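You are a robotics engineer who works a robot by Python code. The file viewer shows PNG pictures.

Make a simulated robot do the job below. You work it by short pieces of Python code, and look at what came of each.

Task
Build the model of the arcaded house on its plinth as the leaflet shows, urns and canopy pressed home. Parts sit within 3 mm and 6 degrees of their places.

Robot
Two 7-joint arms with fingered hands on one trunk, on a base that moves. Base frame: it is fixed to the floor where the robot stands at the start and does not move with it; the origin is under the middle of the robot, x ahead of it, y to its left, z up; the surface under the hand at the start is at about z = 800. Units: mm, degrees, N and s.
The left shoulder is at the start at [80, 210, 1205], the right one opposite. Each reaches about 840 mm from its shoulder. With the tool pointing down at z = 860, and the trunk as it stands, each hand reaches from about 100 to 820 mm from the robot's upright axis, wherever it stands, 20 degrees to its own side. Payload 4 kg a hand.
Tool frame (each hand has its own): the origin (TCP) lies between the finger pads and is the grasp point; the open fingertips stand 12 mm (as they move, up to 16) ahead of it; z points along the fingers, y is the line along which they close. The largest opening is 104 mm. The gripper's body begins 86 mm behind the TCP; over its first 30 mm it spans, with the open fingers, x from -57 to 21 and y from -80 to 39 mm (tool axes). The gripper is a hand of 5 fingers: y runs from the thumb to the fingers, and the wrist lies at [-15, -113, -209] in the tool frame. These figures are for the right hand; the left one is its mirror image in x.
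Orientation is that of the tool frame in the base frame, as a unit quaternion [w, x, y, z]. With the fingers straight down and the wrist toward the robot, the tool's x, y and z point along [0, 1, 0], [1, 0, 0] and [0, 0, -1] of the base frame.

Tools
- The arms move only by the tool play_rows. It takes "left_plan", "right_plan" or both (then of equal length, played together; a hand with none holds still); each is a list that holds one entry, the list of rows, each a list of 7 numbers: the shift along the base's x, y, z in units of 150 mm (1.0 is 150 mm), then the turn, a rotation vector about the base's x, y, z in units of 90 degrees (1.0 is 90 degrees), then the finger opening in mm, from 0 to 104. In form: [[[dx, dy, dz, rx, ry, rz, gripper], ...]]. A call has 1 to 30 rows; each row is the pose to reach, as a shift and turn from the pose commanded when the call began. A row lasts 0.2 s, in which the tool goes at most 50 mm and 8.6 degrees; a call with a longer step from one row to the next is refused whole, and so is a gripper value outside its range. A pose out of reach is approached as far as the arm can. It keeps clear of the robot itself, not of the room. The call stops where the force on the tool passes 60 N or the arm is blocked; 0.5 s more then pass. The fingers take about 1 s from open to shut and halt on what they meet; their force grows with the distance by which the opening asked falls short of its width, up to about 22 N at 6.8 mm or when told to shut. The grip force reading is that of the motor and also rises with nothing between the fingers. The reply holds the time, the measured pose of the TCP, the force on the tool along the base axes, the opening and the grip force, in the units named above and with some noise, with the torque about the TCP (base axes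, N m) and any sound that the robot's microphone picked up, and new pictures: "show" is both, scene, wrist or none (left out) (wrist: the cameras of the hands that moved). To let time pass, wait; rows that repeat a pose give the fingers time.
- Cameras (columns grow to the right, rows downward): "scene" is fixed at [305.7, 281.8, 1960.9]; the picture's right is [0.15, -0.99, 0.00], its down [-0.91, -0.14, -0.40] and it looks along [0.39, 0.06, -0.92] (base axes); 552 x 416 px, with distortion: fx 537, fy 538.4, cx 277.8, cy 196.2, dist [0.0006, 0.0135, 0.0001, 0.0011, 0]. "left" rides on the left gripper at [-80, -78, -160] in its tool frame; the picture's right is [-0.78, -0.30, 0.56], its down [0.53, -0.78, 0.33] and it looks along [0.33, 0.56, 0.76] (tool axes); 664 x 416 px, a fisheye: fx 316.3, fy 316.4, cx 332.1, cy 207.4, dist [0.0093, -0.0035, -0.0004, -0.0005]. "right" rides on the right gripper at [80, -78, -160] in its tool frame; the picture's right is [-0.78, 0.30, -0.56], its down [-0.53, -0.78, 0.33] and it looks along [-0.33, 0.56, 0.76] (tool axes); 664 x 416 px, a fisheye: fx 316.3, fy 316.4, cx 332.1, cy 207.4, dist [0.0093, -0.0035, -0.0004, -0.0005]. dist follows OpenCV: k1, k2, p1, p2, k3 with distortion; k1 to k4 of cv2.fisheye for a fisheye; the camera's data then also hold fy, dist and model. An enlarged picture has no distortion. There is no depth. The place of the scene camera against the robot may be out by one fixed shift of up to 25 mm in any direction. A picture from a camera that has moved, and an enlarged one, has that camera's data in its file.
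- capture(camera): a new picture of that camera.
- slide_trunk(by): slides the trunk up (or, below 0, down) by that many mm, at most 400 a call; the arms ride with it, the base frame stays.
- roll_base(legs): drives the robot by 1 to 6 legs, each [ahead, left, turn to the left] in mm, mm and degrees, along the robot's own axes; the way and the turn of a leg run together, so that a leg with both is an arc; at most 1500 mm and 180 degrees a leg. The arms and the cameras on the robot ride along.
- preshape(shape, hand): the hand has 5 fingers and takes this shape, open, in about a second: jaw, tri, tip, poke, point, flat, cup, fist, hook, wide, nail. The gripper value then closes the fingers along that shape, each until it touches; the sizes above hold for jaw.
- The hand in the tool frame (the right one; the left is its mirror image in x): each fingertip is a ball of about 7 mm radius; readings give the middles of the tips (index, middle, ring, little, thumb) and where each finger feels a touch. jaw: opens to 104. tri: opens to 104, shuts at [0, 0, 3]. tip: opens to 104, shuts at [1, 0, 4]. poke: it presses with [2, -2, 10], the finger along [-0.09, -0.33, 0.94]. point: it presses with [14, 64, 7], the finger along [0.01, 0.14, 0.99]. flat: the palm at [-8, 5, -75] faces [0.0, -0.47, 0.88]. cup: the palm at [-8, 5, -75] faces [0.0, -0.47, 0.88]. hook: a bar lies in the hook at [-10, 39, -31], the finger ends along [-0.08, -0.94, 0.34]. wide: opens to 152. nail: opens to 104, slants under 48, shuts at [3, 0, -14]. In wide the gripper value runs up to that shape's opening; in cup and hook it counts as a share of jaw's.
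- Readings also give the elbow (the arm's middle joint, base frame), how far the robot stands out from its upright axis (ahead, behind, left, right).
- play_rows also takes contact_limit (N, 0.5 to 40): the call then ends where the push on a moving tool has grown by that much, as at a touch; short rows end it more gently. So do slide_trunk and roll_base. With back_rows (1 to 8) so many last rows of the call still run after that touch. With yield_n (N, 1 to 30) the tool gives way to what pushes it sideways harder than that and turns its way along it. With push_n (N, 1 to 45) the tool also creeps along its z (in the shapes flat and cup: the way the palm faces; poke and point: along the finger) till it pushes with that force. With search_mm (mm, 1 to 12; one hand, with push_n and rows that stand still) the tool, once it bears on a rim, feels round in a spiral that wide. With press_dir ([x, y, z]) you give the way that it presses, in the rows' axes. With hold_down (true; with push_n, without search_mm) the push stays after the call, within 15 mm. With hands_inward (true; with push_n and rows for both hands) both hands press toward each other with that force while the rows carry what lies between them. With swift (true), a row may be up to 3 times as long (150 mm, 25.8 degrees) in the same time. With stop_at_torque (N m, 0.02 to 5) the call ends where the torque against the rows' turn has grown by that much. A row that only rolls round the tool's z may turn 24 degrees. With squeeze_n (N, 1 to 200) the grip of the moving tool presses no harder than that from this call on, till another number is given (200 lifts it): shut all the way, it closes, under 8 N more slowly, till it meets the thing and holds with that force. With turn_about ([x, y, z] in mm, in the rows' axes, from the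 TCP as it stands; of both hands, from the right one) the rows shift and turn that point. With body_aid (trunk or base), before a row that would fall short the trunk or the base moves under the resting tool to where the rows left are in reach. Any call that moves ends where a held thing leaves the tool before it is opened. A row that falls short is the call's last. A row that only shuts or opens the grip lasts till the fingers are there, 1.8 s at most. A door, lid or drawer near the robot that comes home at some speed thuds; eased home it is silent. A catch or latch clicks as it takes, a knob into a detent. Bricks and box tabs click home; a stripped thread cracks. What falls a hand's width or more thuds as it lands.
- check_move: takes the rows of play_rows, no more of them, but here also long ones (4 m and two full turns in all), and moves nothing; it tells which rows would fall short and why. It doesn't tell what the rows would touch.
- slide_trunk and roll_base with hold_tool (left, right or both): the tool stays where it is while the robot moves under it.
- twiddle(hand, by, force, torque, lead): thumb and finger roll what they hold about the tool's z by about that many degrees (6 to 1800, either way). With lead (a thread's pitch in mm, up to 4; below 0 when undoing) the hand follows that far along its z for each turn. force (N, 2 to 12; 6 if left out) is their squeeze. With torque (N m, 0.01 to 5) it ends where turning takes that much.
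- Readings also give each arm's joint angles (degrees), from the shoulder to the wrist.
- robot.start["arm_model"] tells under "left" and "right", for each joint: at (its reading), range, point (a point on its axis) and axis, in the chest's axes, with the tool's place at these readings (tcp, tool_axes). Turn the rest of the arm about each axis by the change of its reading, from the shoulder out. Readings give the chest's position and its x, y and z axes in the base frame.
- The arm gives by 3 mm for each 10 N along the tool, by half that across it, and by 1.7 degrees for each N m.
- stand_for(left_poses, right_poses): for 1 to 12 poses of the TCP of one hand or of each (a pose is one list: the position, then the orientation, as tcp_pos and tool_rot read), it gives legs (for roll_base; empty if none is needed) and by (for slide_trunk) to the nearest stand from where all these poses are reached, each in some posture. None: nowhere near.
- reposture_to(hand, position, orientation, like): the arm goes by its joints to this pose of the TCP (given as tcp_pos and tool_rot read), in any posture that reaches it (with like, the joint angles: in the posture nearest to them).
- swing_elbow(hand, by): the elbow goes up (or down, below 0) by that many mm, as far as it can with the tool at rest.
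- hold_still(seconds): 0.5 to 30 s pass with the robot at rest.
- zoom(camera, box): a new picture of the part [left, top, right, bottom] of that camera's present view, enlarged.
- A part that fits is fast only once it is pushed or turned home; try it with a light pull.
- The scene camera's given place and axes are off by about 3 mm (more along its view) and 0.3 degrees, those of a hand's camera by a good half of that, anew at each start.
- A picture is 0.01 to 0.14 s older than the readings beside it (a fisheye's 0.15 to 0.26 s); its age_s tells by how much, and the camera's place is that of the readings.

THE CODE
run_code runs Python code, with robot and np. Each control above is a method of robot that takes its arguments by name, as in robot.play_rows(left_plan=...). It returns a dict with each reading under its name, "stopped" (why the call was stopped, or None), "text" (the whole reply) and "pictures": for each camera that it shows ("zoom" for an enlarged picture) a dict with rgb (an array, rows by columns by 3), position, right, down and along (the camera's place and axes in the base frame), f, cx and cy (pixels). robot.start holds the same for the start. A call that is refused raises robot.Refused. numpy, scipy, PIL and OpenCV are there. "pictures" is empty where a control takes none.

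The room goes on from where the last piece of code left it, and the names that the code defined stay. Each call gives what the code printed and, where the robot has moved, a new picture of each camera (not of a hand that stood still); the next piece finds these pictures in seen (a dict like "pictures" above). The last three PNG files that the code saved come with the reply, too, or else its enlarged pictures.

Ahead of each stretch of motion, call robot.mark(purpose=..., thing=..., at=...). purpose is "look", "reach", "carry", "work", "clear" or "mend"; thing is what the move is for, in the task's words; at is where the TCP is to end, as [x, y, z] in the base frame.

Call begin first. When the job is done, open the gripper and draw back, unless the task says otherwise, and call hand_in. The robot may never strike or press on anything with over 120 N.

Request:
begin()

```text
The code runs in /workdir/runs/start0.
time: 0.0
left_tcp_pos: [374.1, 368.6, 1118.9]
left_tool_rot: [-0.001, 0.707, 0.707, -0.002]
left_contact_force: [0.0, -0.3, -1.0]
left_moment: [0.0, -0.02, -0.03]
left_finger_gap: 103.7
left_finger_force: 0.2
left_shape: jaw
left_fingertips: [[-5.7, 58.0, 3.5], [11.0, 59.1, 3.6], [28.2, 60.4, 0.0], [43.4, 57.4, -18.3], [0.9, -59.4, 2.1]]
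left_joint angles: [-104.4, -66.5, 146.9, 117.5, 71.2, -115.3, 15.6]
left_elbow: [135.3, 474.5, 1068.0]
right_tcp_pos: [571.2, -71.4, 1042.2]
right_tool_rot: [0.0, 0.707, 0.707, -0.002]
right_contact_force: [0.5, 0.2, -0.2]
right_moment: [-0.01, 0.03, -0.01]
right_finger_gap: 103.6
right_finger_force: 0.0
right_shape: jaw
right_fingertips: [[6.3, 57.6, 2.6], [-10.2, 59.1, 4.2], [-27.6, 58.8, 0.0], [-42.3, 56.6, -18.7], [0.1, -59.8, 3.0]]
right_joint angles: [-23.3, 52.4, 7.4, 89.7, -16.5, -104.9, 7.3]
right_elbow: [287.6, -118.9, 1004.9]
trunk travel left (down, up): [-580.0, 260.0]
robot x, y, heading: [0.5, 1.6, -0.1]
stands out: [647.0, 270.0, 543.0, 293.0]
chest position: [2.1, 3.5, 1204.4]
chest axes: [[1.0, 0.0, -0.0024], [0.0, 1.0, -0.0013], [0.0024, 0.0013, 1.0]]
at 0 s; pictures: scene, right, left
```

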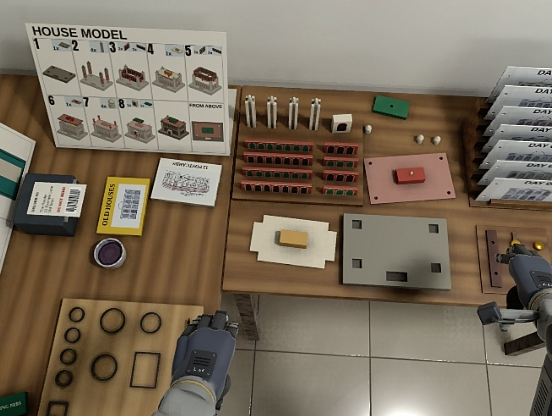

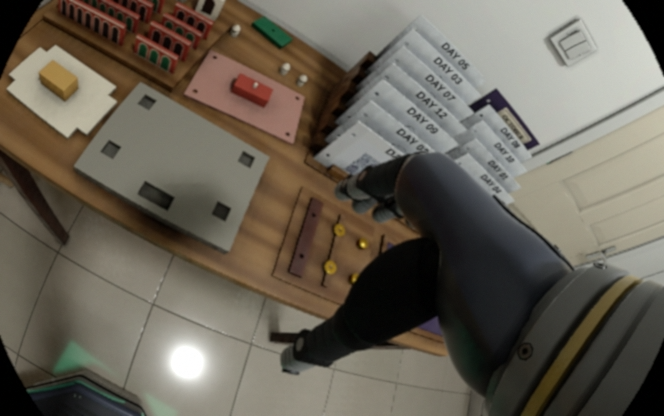

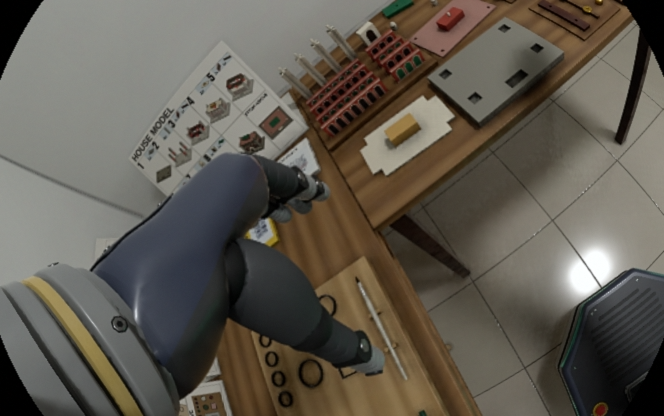

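```python
from PIL import Image
import cv2, json
print(robot.start.keys())
print({k:v for k,v in robot.start['pictures']['scene'].items() if k!='rgb'})
def zs(cam,box,name=None,scale=1):
    r=robot.zoom(camera=cam,box=box)
    p=r['pictures']['zoom']
    print({k:v for k,v in p.items() if k!='rgb'}, p['rgb'].shape)
    if name:
        im=Image.fromarray(p['rgb'])
        if scale!=1: im=im.resize((int(im.width*scale),int(im.height*scale)),Image.LANCZOS)
        im.save(name)
    return p
z1=zs('scene',[20,15,240,160],'leaf.png')
z2=zs('scene',[225,80,465,220],'parts.png')
z3=zs('scene',[235,190,465,300],'parts2.png')
```

```text
dict_keys(['stopped', 'text', 'time', 'left_tcp_pos', 'left_tool_rot', 'left_contact_force', 'left_moment', 'left_finger_gap', 'left_finger_force', 'left_shape', 'left_fingertips', 'left_joint angles', 'left_elbow', 'right_tcp_pos', 'right_tool_rot', 'right_contact_force', 'right_moment', 'right_finger_gap', 'right_finger_force', 'right_shape', 'right_fingertips', 'right_joint angles', 'right_elbow', 'trunk travel left (down, up)', 'robot x, y, heading', 'stands out', 'chest position', 'chest axes', 'pictures', 'arm_model'])
{'position': array([ 305.7,  281.8, 1960.9]), 'right': array([ 0.1476, -0.9891,  0.    ]), 'down': array([-0.9078, -0.1354, -0.3969]), 'along': array([ 0.3926,  0.0586, -0.9179]), 'f': 537.0, 'cx': 277.8, 'cy': 196.2, 'fy': 538.4, 'dist': array([0.0006, 0.0135, 0.0001, 0.0011, 0.    ]), 'model': 'radial', 'age_s': 0.047}
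{'position': array([ 305.7,  281.8, 1960.9]), 'right': array([ 0.1476, -0.9891,  0.    ]), 'down': array([-0.9078, -0.1354, -0.3969]), 'along': array([ 0.3926,  0.0586, -0.9179]), 'f': 1346.1, 'cx': 646.7, 'cy': 480.4, 'age_s': 0.047} (417, 552, 3)
{'position': array([ 305.7,  281.8, 1960.9]), 'right': array([ 0.1476, -0.9891,  0.    ]), 'down': array([-0.9078, -0.1354, -0.3969]), 'along': array([ 0.3926,  0.0586, -0.9179]), 'f': 1236.1, 'cx': 121.6, 'cy': 314.7, 'age_s': 0.047} (417, 552, 3)
{'position': array([ 305.7,  281.8, 1960.9]), 'right': array([ 0.1476, -0.9891,  0.    ]), 'down': array([-0.9078, -0.1354, -0.3969]), 'along': array([ 0.3926,  0.0586, -0.9179]), 'f': 1290.2, 'cx': 102.8, 'cy': 91.5, 'age_s': 0.047} (417, 552, 3)
at 0 s; pictures: leaf.png, parts.png, parts2.png
```

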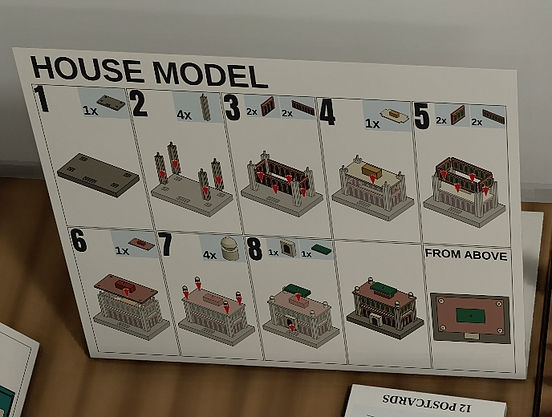

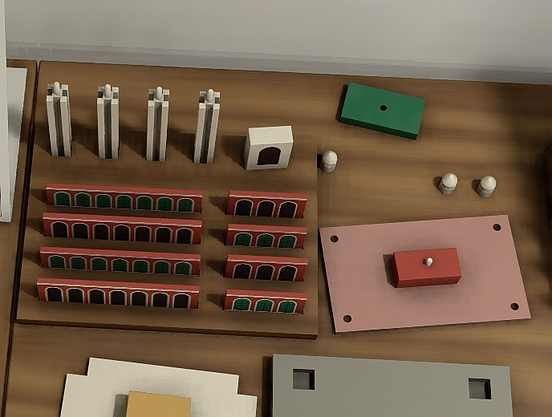

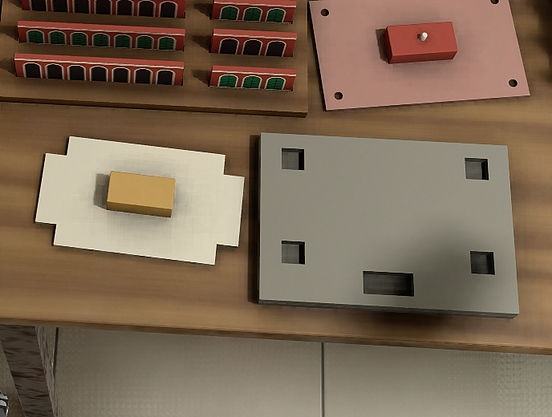

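```python
def zz(cam,box):
    r=robot.zoom(camera=cam,box=box)
    return r['pictures']['zoom']
def save(p,name,scale=2):
    im=Image.fromarray(p['rgb'])
    im=im.resize((int(im.width*scale),int(im.height*scale)),Image.LANCZOS)
    im.save(name)
save(zz('scene',[28,32,120,101]),'a.png')
save(zz('scene',[105,35,197,104]),'b.png')
save(zz('scene',[145,35,237,104]),'c.png')
```

```text
at 0 s; pictures: a.png, b.png, c.png
```

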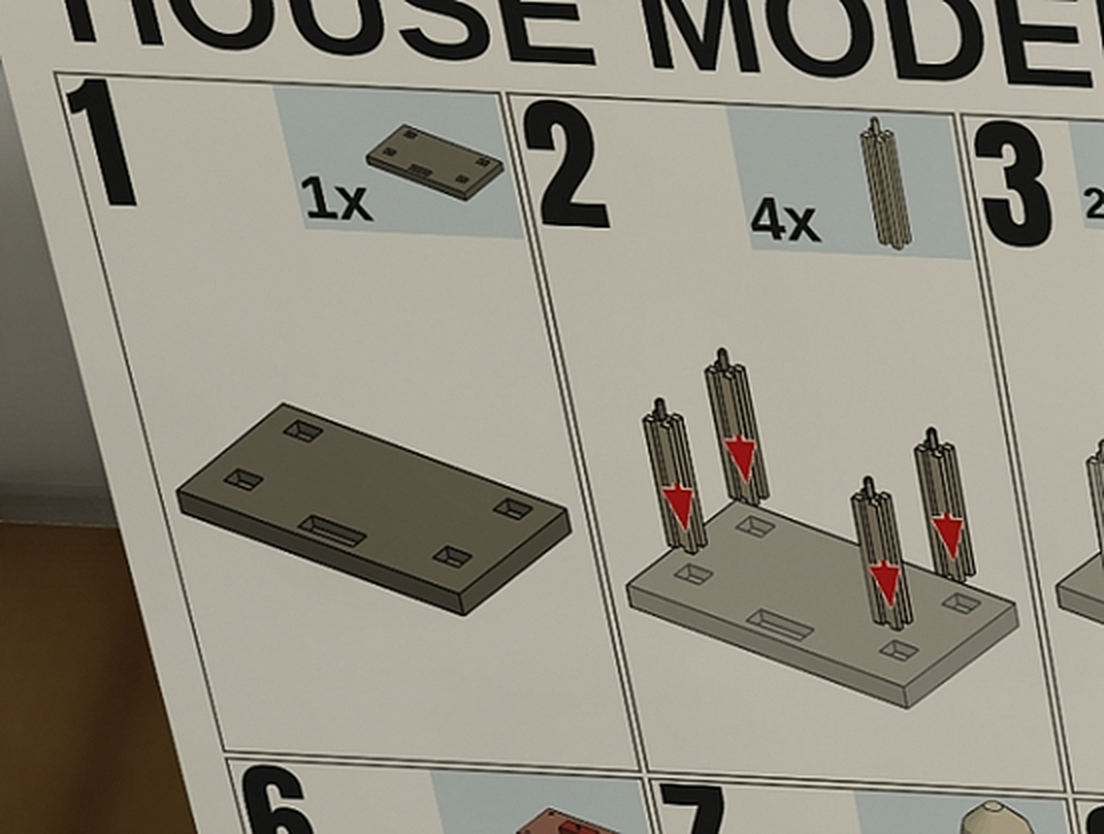

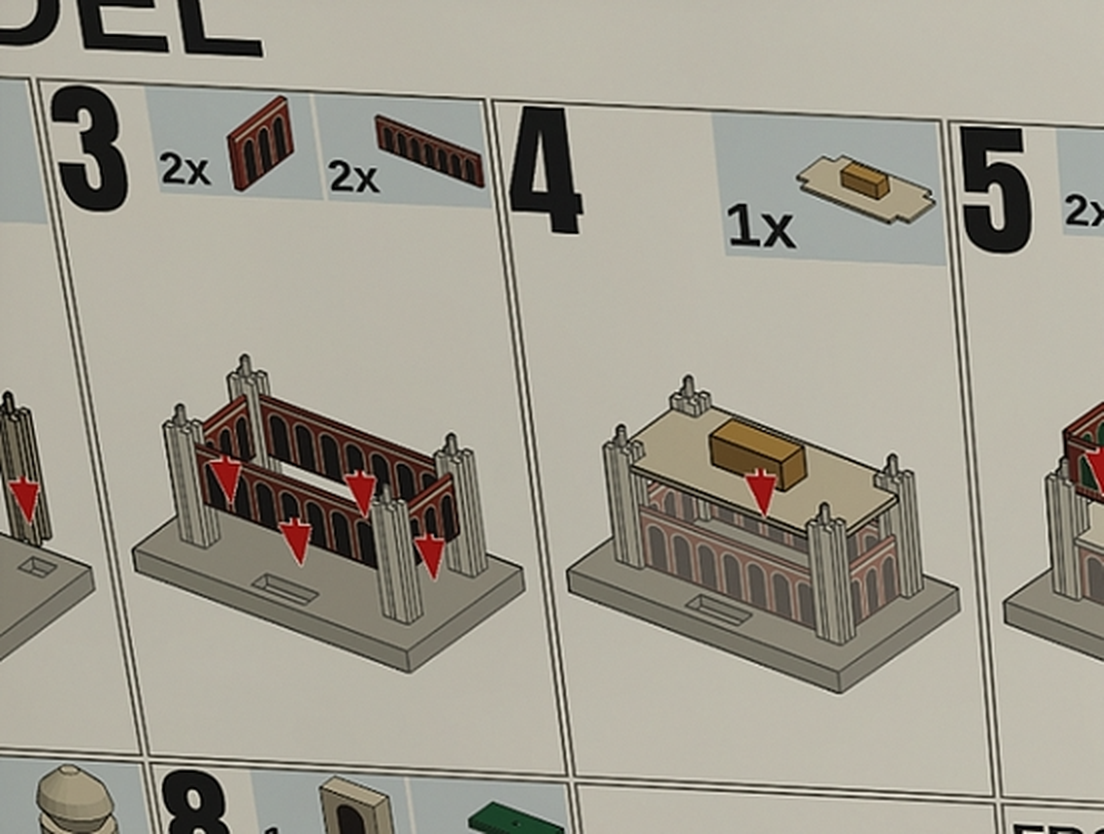

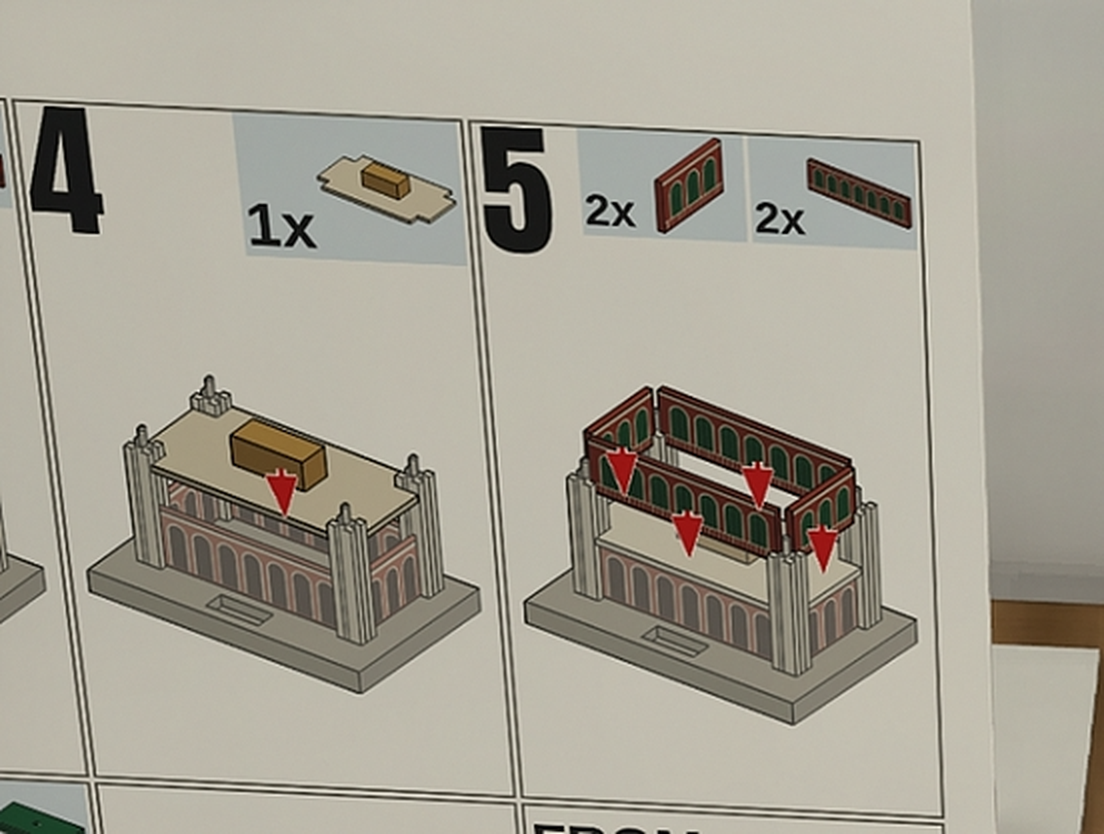

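```python
save(zz('scene',[40,88,132,157]),'a.png')
save(zz('scene',[105,88,197,157]),'b.png')
save(zz('scene',[145,88,237,157]),'c.png')
```

```text
at 0 s; pictures: a.png, b.png, c.png
```

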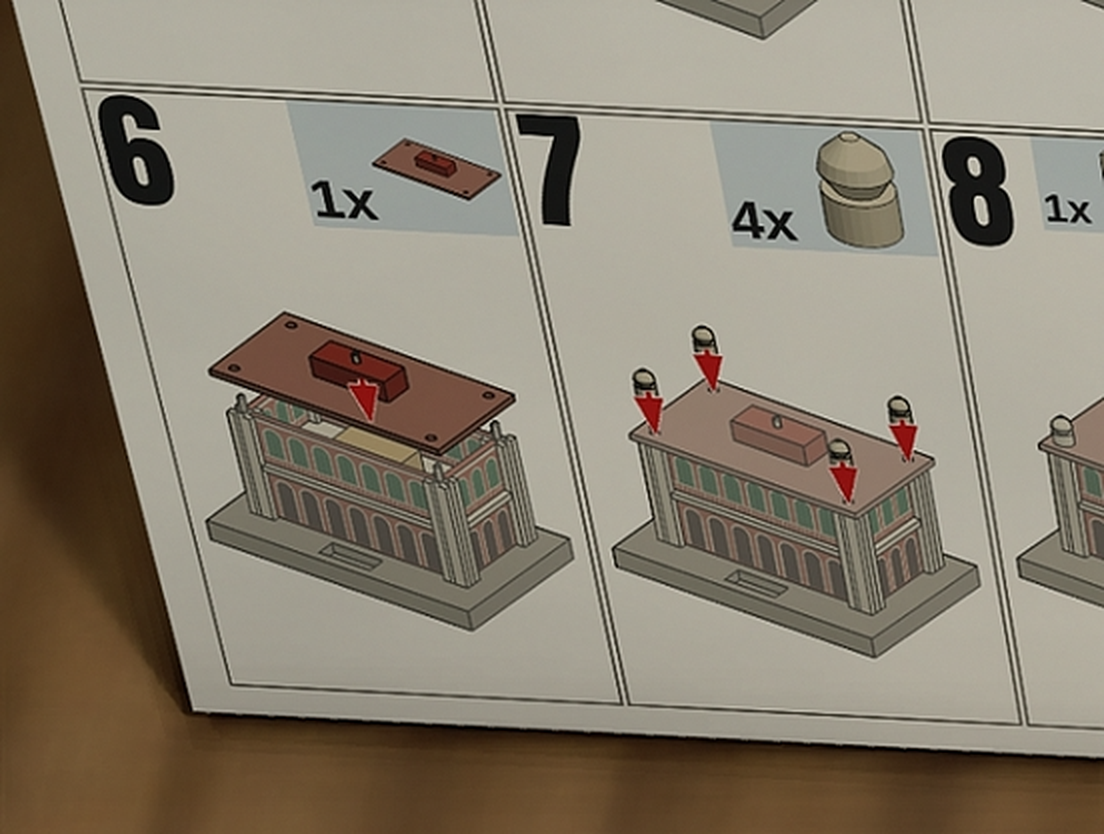

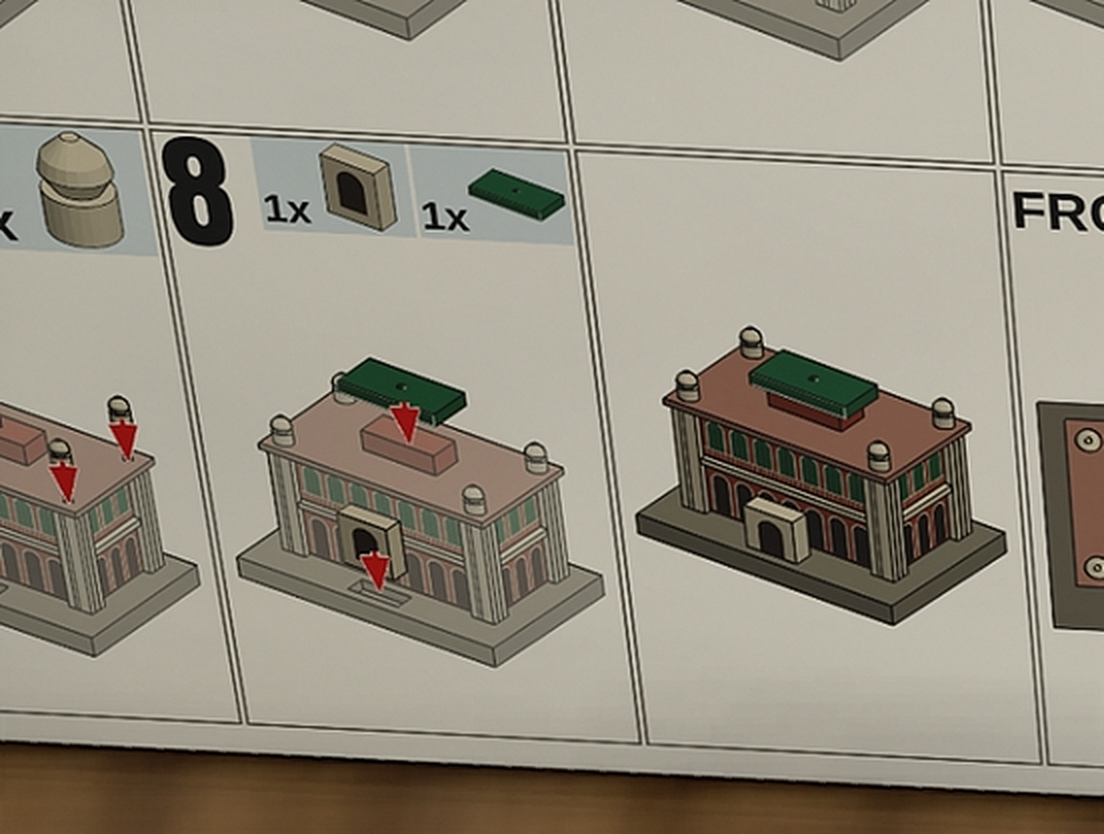

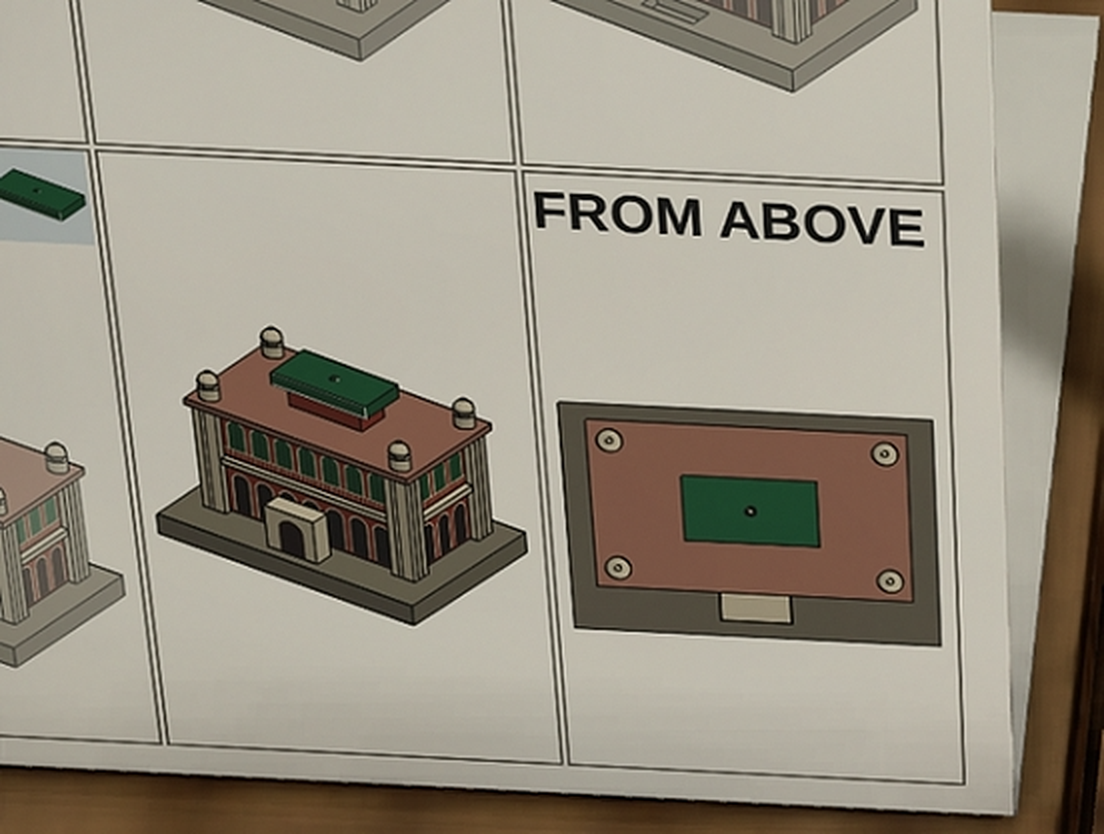

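```python
Z={}
Z['posts']=zz('scene',[238,82,330,151]); save(Z['posts'],'a.png')
Z['wallsL']=zz('scene',[230,135,322,204]); save(Z['wallsL'],'b.png')
Z['wallsS']=zz('scene',[300,105,392,174]); save(Z['wallsS'],'c.png')
```

```text
at 0 s; pictures: a.png, b.png, c.png
```

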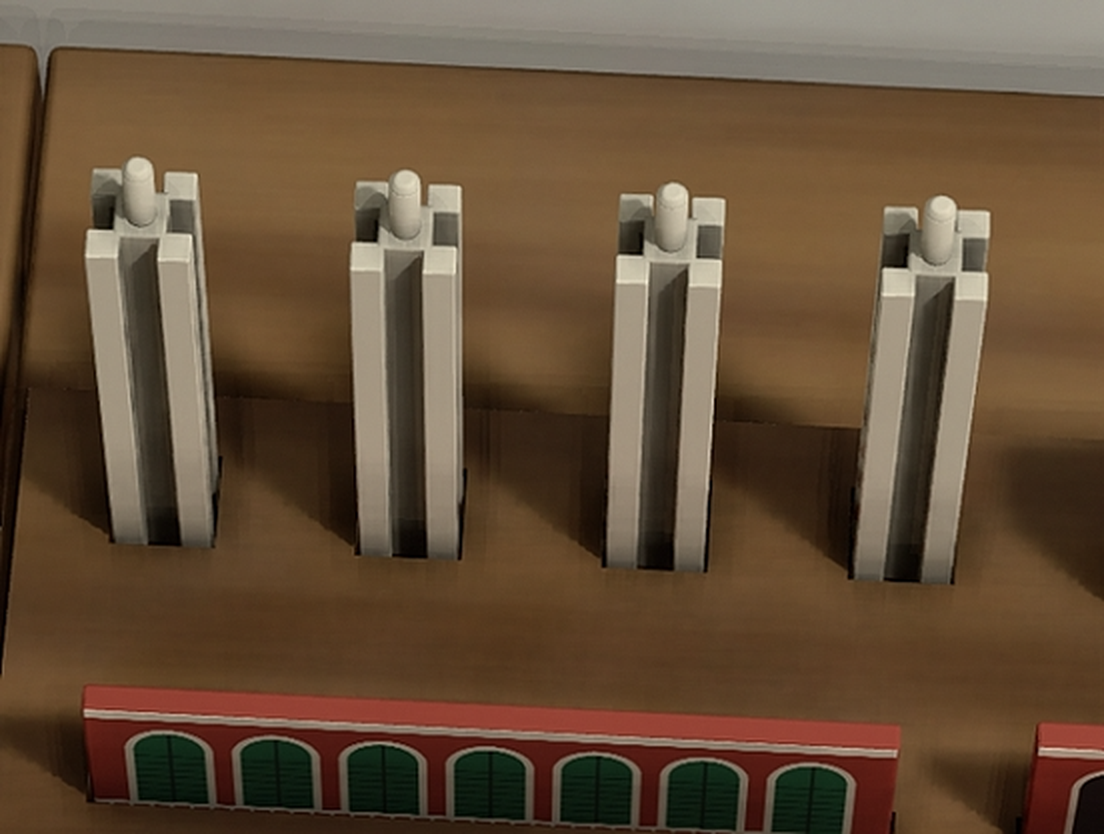

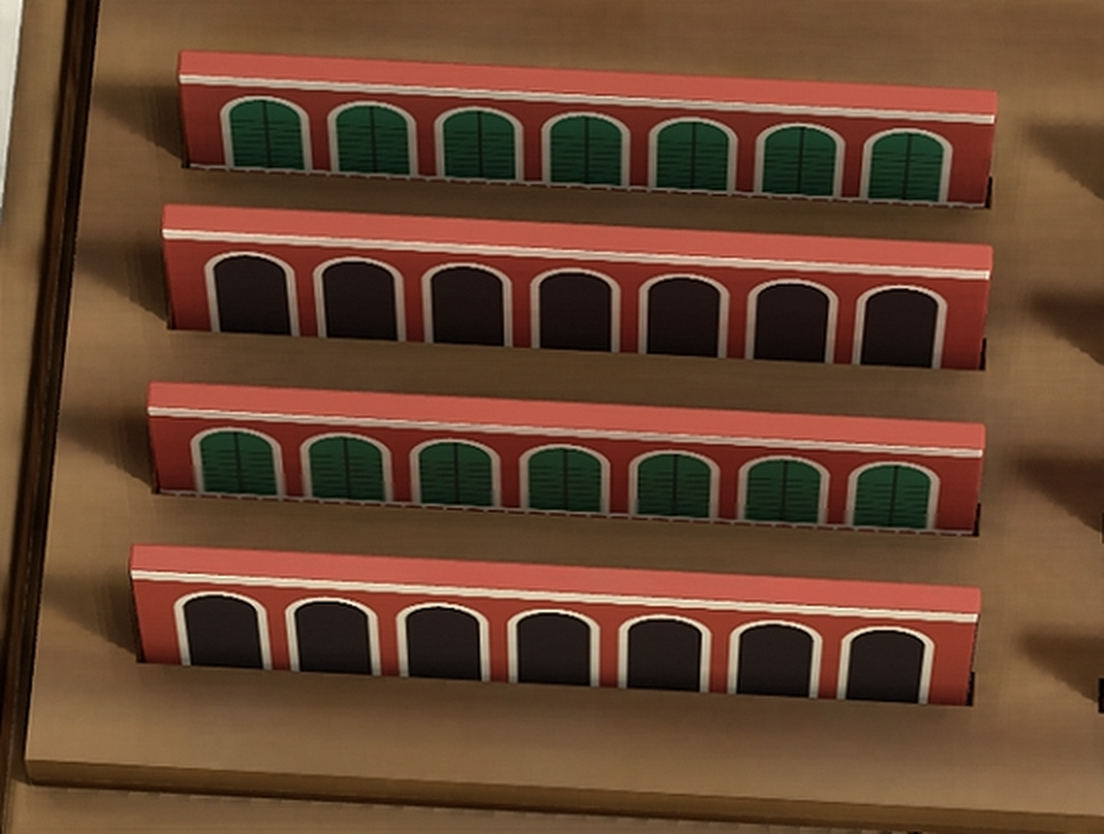

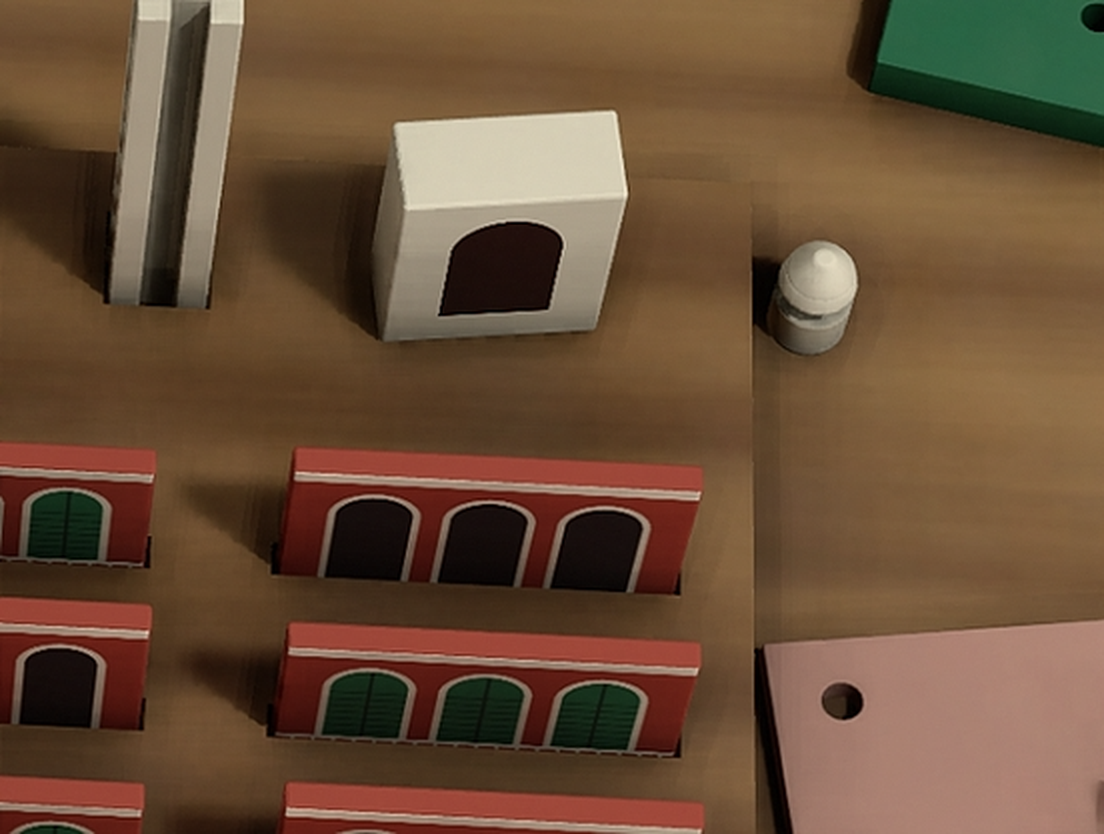

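```python
Z['urns']=zz('scene',[358,85,450,154]); save(Z['urns'],'a.png')
Z['roof']=zz('scene',[360,140,462,216]); save(Z['roof'],'b.png')
Z['plinth']=zz('scene',[335,205,460,299]); save(Z['plinth'],'c.png')
```

```text
at 0 s; pictures: a.png, b.png, c.png
```

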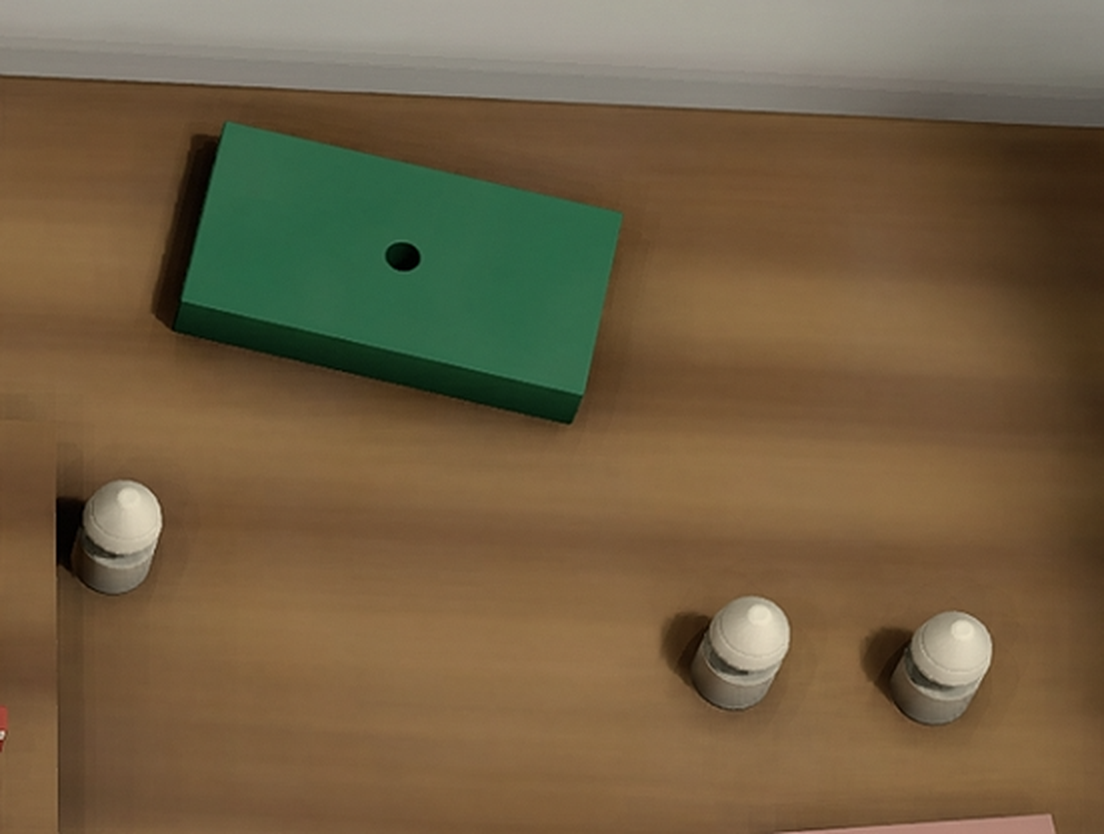

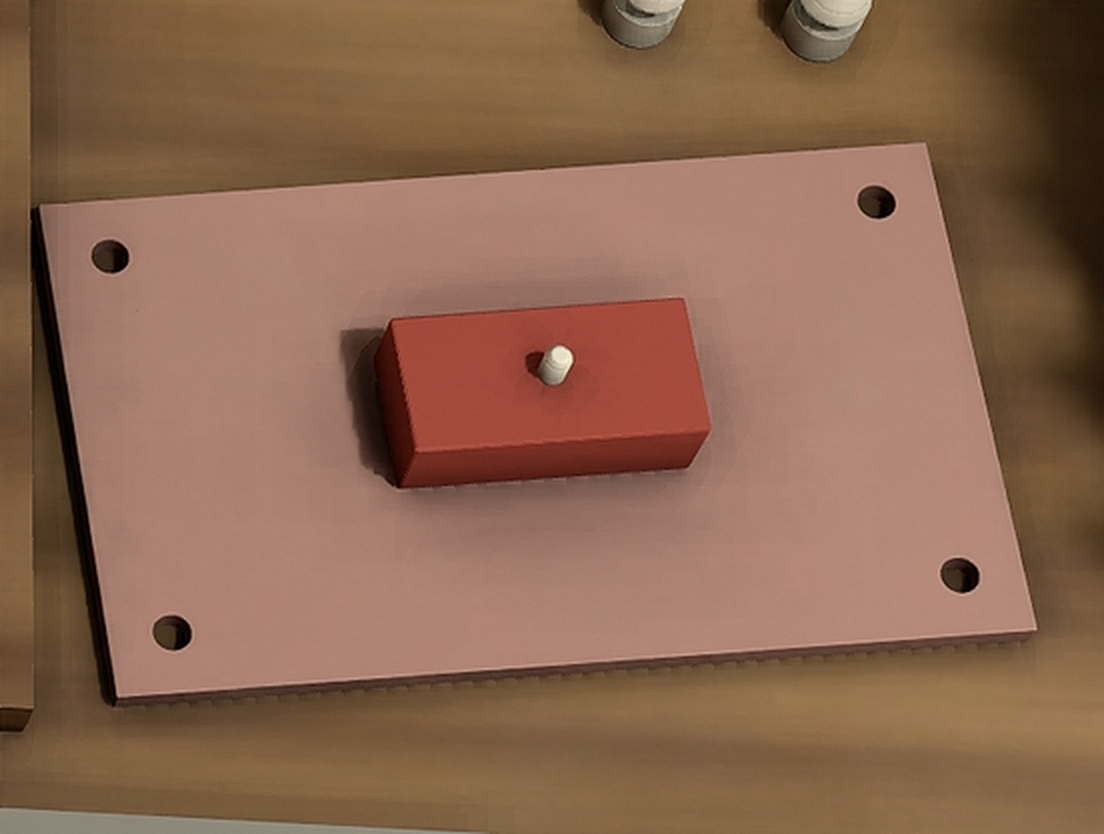

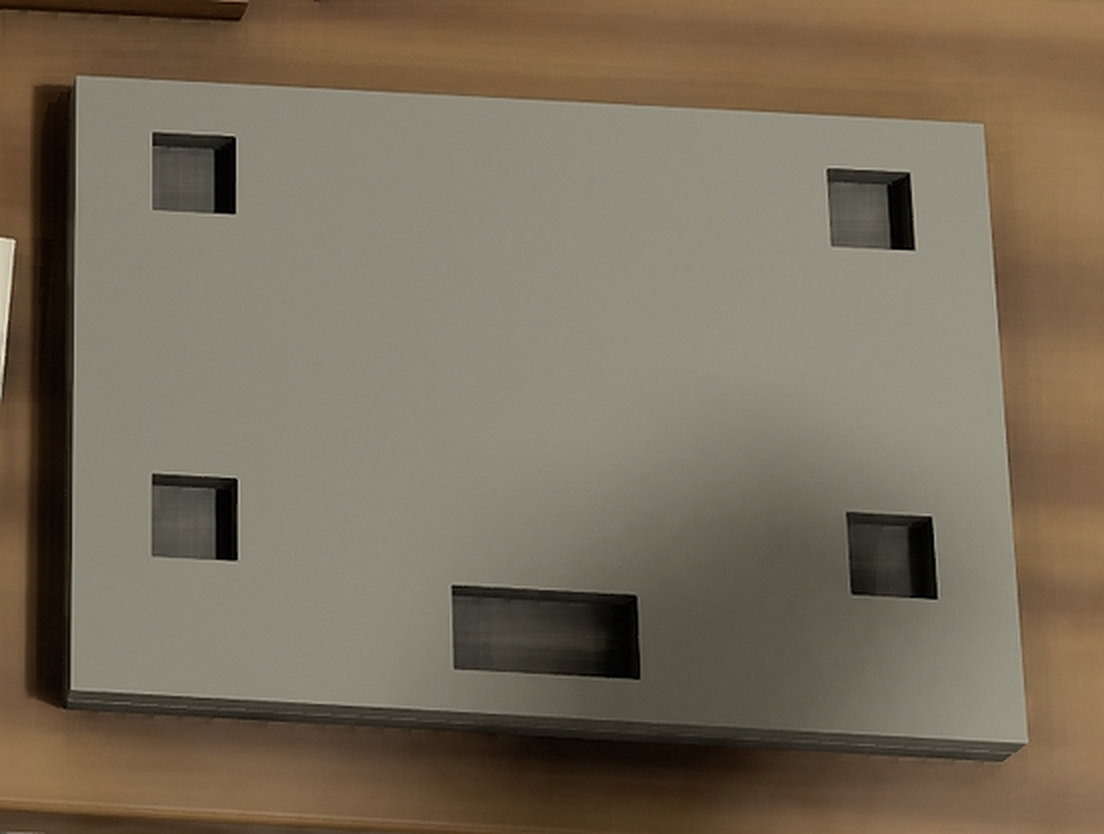

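```python
Z['r1']=zz('right',[150,0,350,125]); save(Z['r1'],'a.png',1.6)
Z['l1']=zz('left',[270,0,490,138]); save(Z['l1'],'b.png',1.6)
Z['s1']=zz('scene',[400,80,552,300]); save(Z['s1'],'c.png')
for k in ['r1','l1']: print({a:b for a,b in Z[k].items() if a!='rgb'},Z[k]['rgb'].shape)
```

```text
{'position': array([ 493.1,    7.6, 1202.6]), 'right': array([ 0.2963, -0.7758,  0.5571]), 'down': array([-0.778 , -0.5344, -0.3304]), 'along': array([ 0.5541, -0.3355, -0.7619]), 'f': 785.1, 'cx': 611.9, 'cy': 785.0, 'age_s': 0.201} (664, 664, 3)
{'position': array([ 297.8,  288.6, 1279.4]), 'right': array([-0.2969, -0.777 , -0.555 ]), 'down': array([-0.778 ,  0.5339, -0.3313]), 'along': array([ 0.5537,  0.3335, -0.763 ]), 'f': 752.5, 'cx': 175.0, 'cy': 737.3, 'age_s': 0.208} (664, 664, 3)
at 0 s; pictures: a.png, b.png, c.png
```

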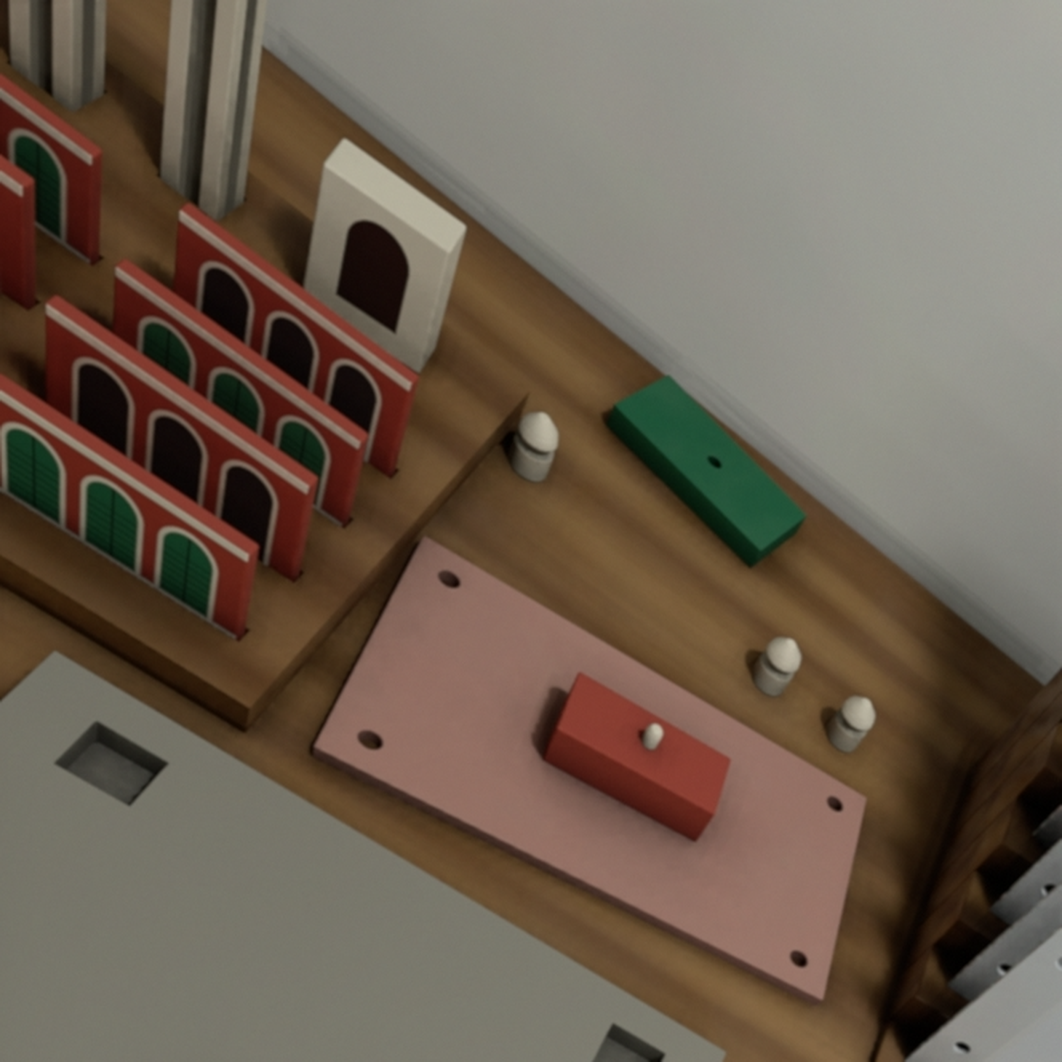

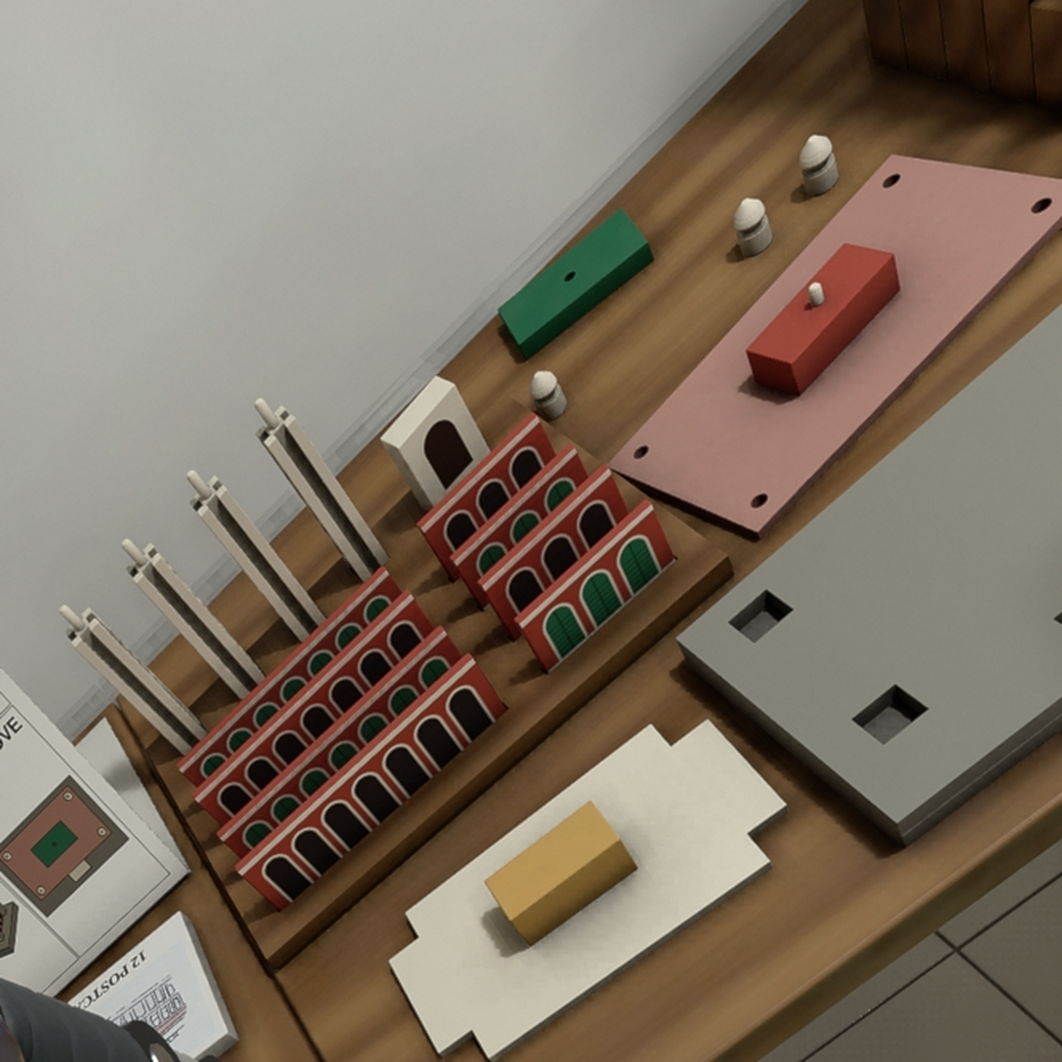

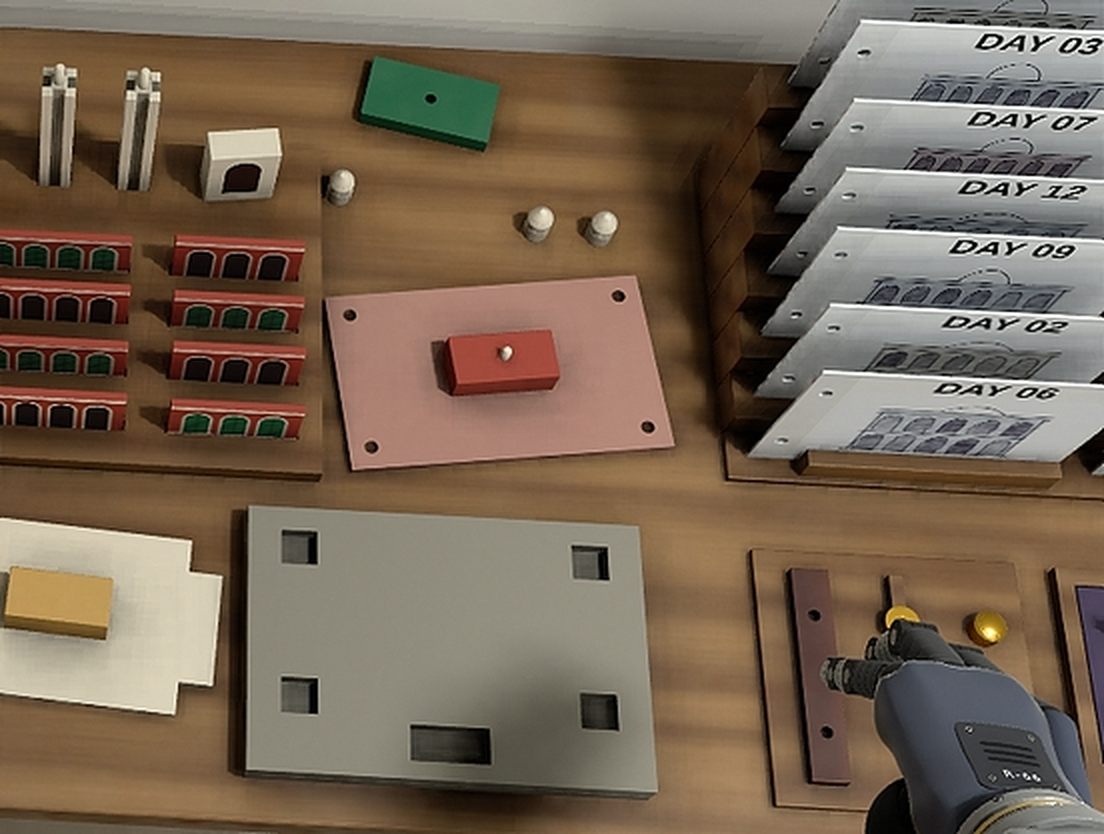

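```python
save(zz('scene',[0,130,230,303]),'a.png')
save(zz('scene',[0,243,230,416]),'b.png')
save(zz('scene',[215,190,345,288]),'c.png')
```

```text
at 0 s; pictures: a.png, b.png, c.png
```

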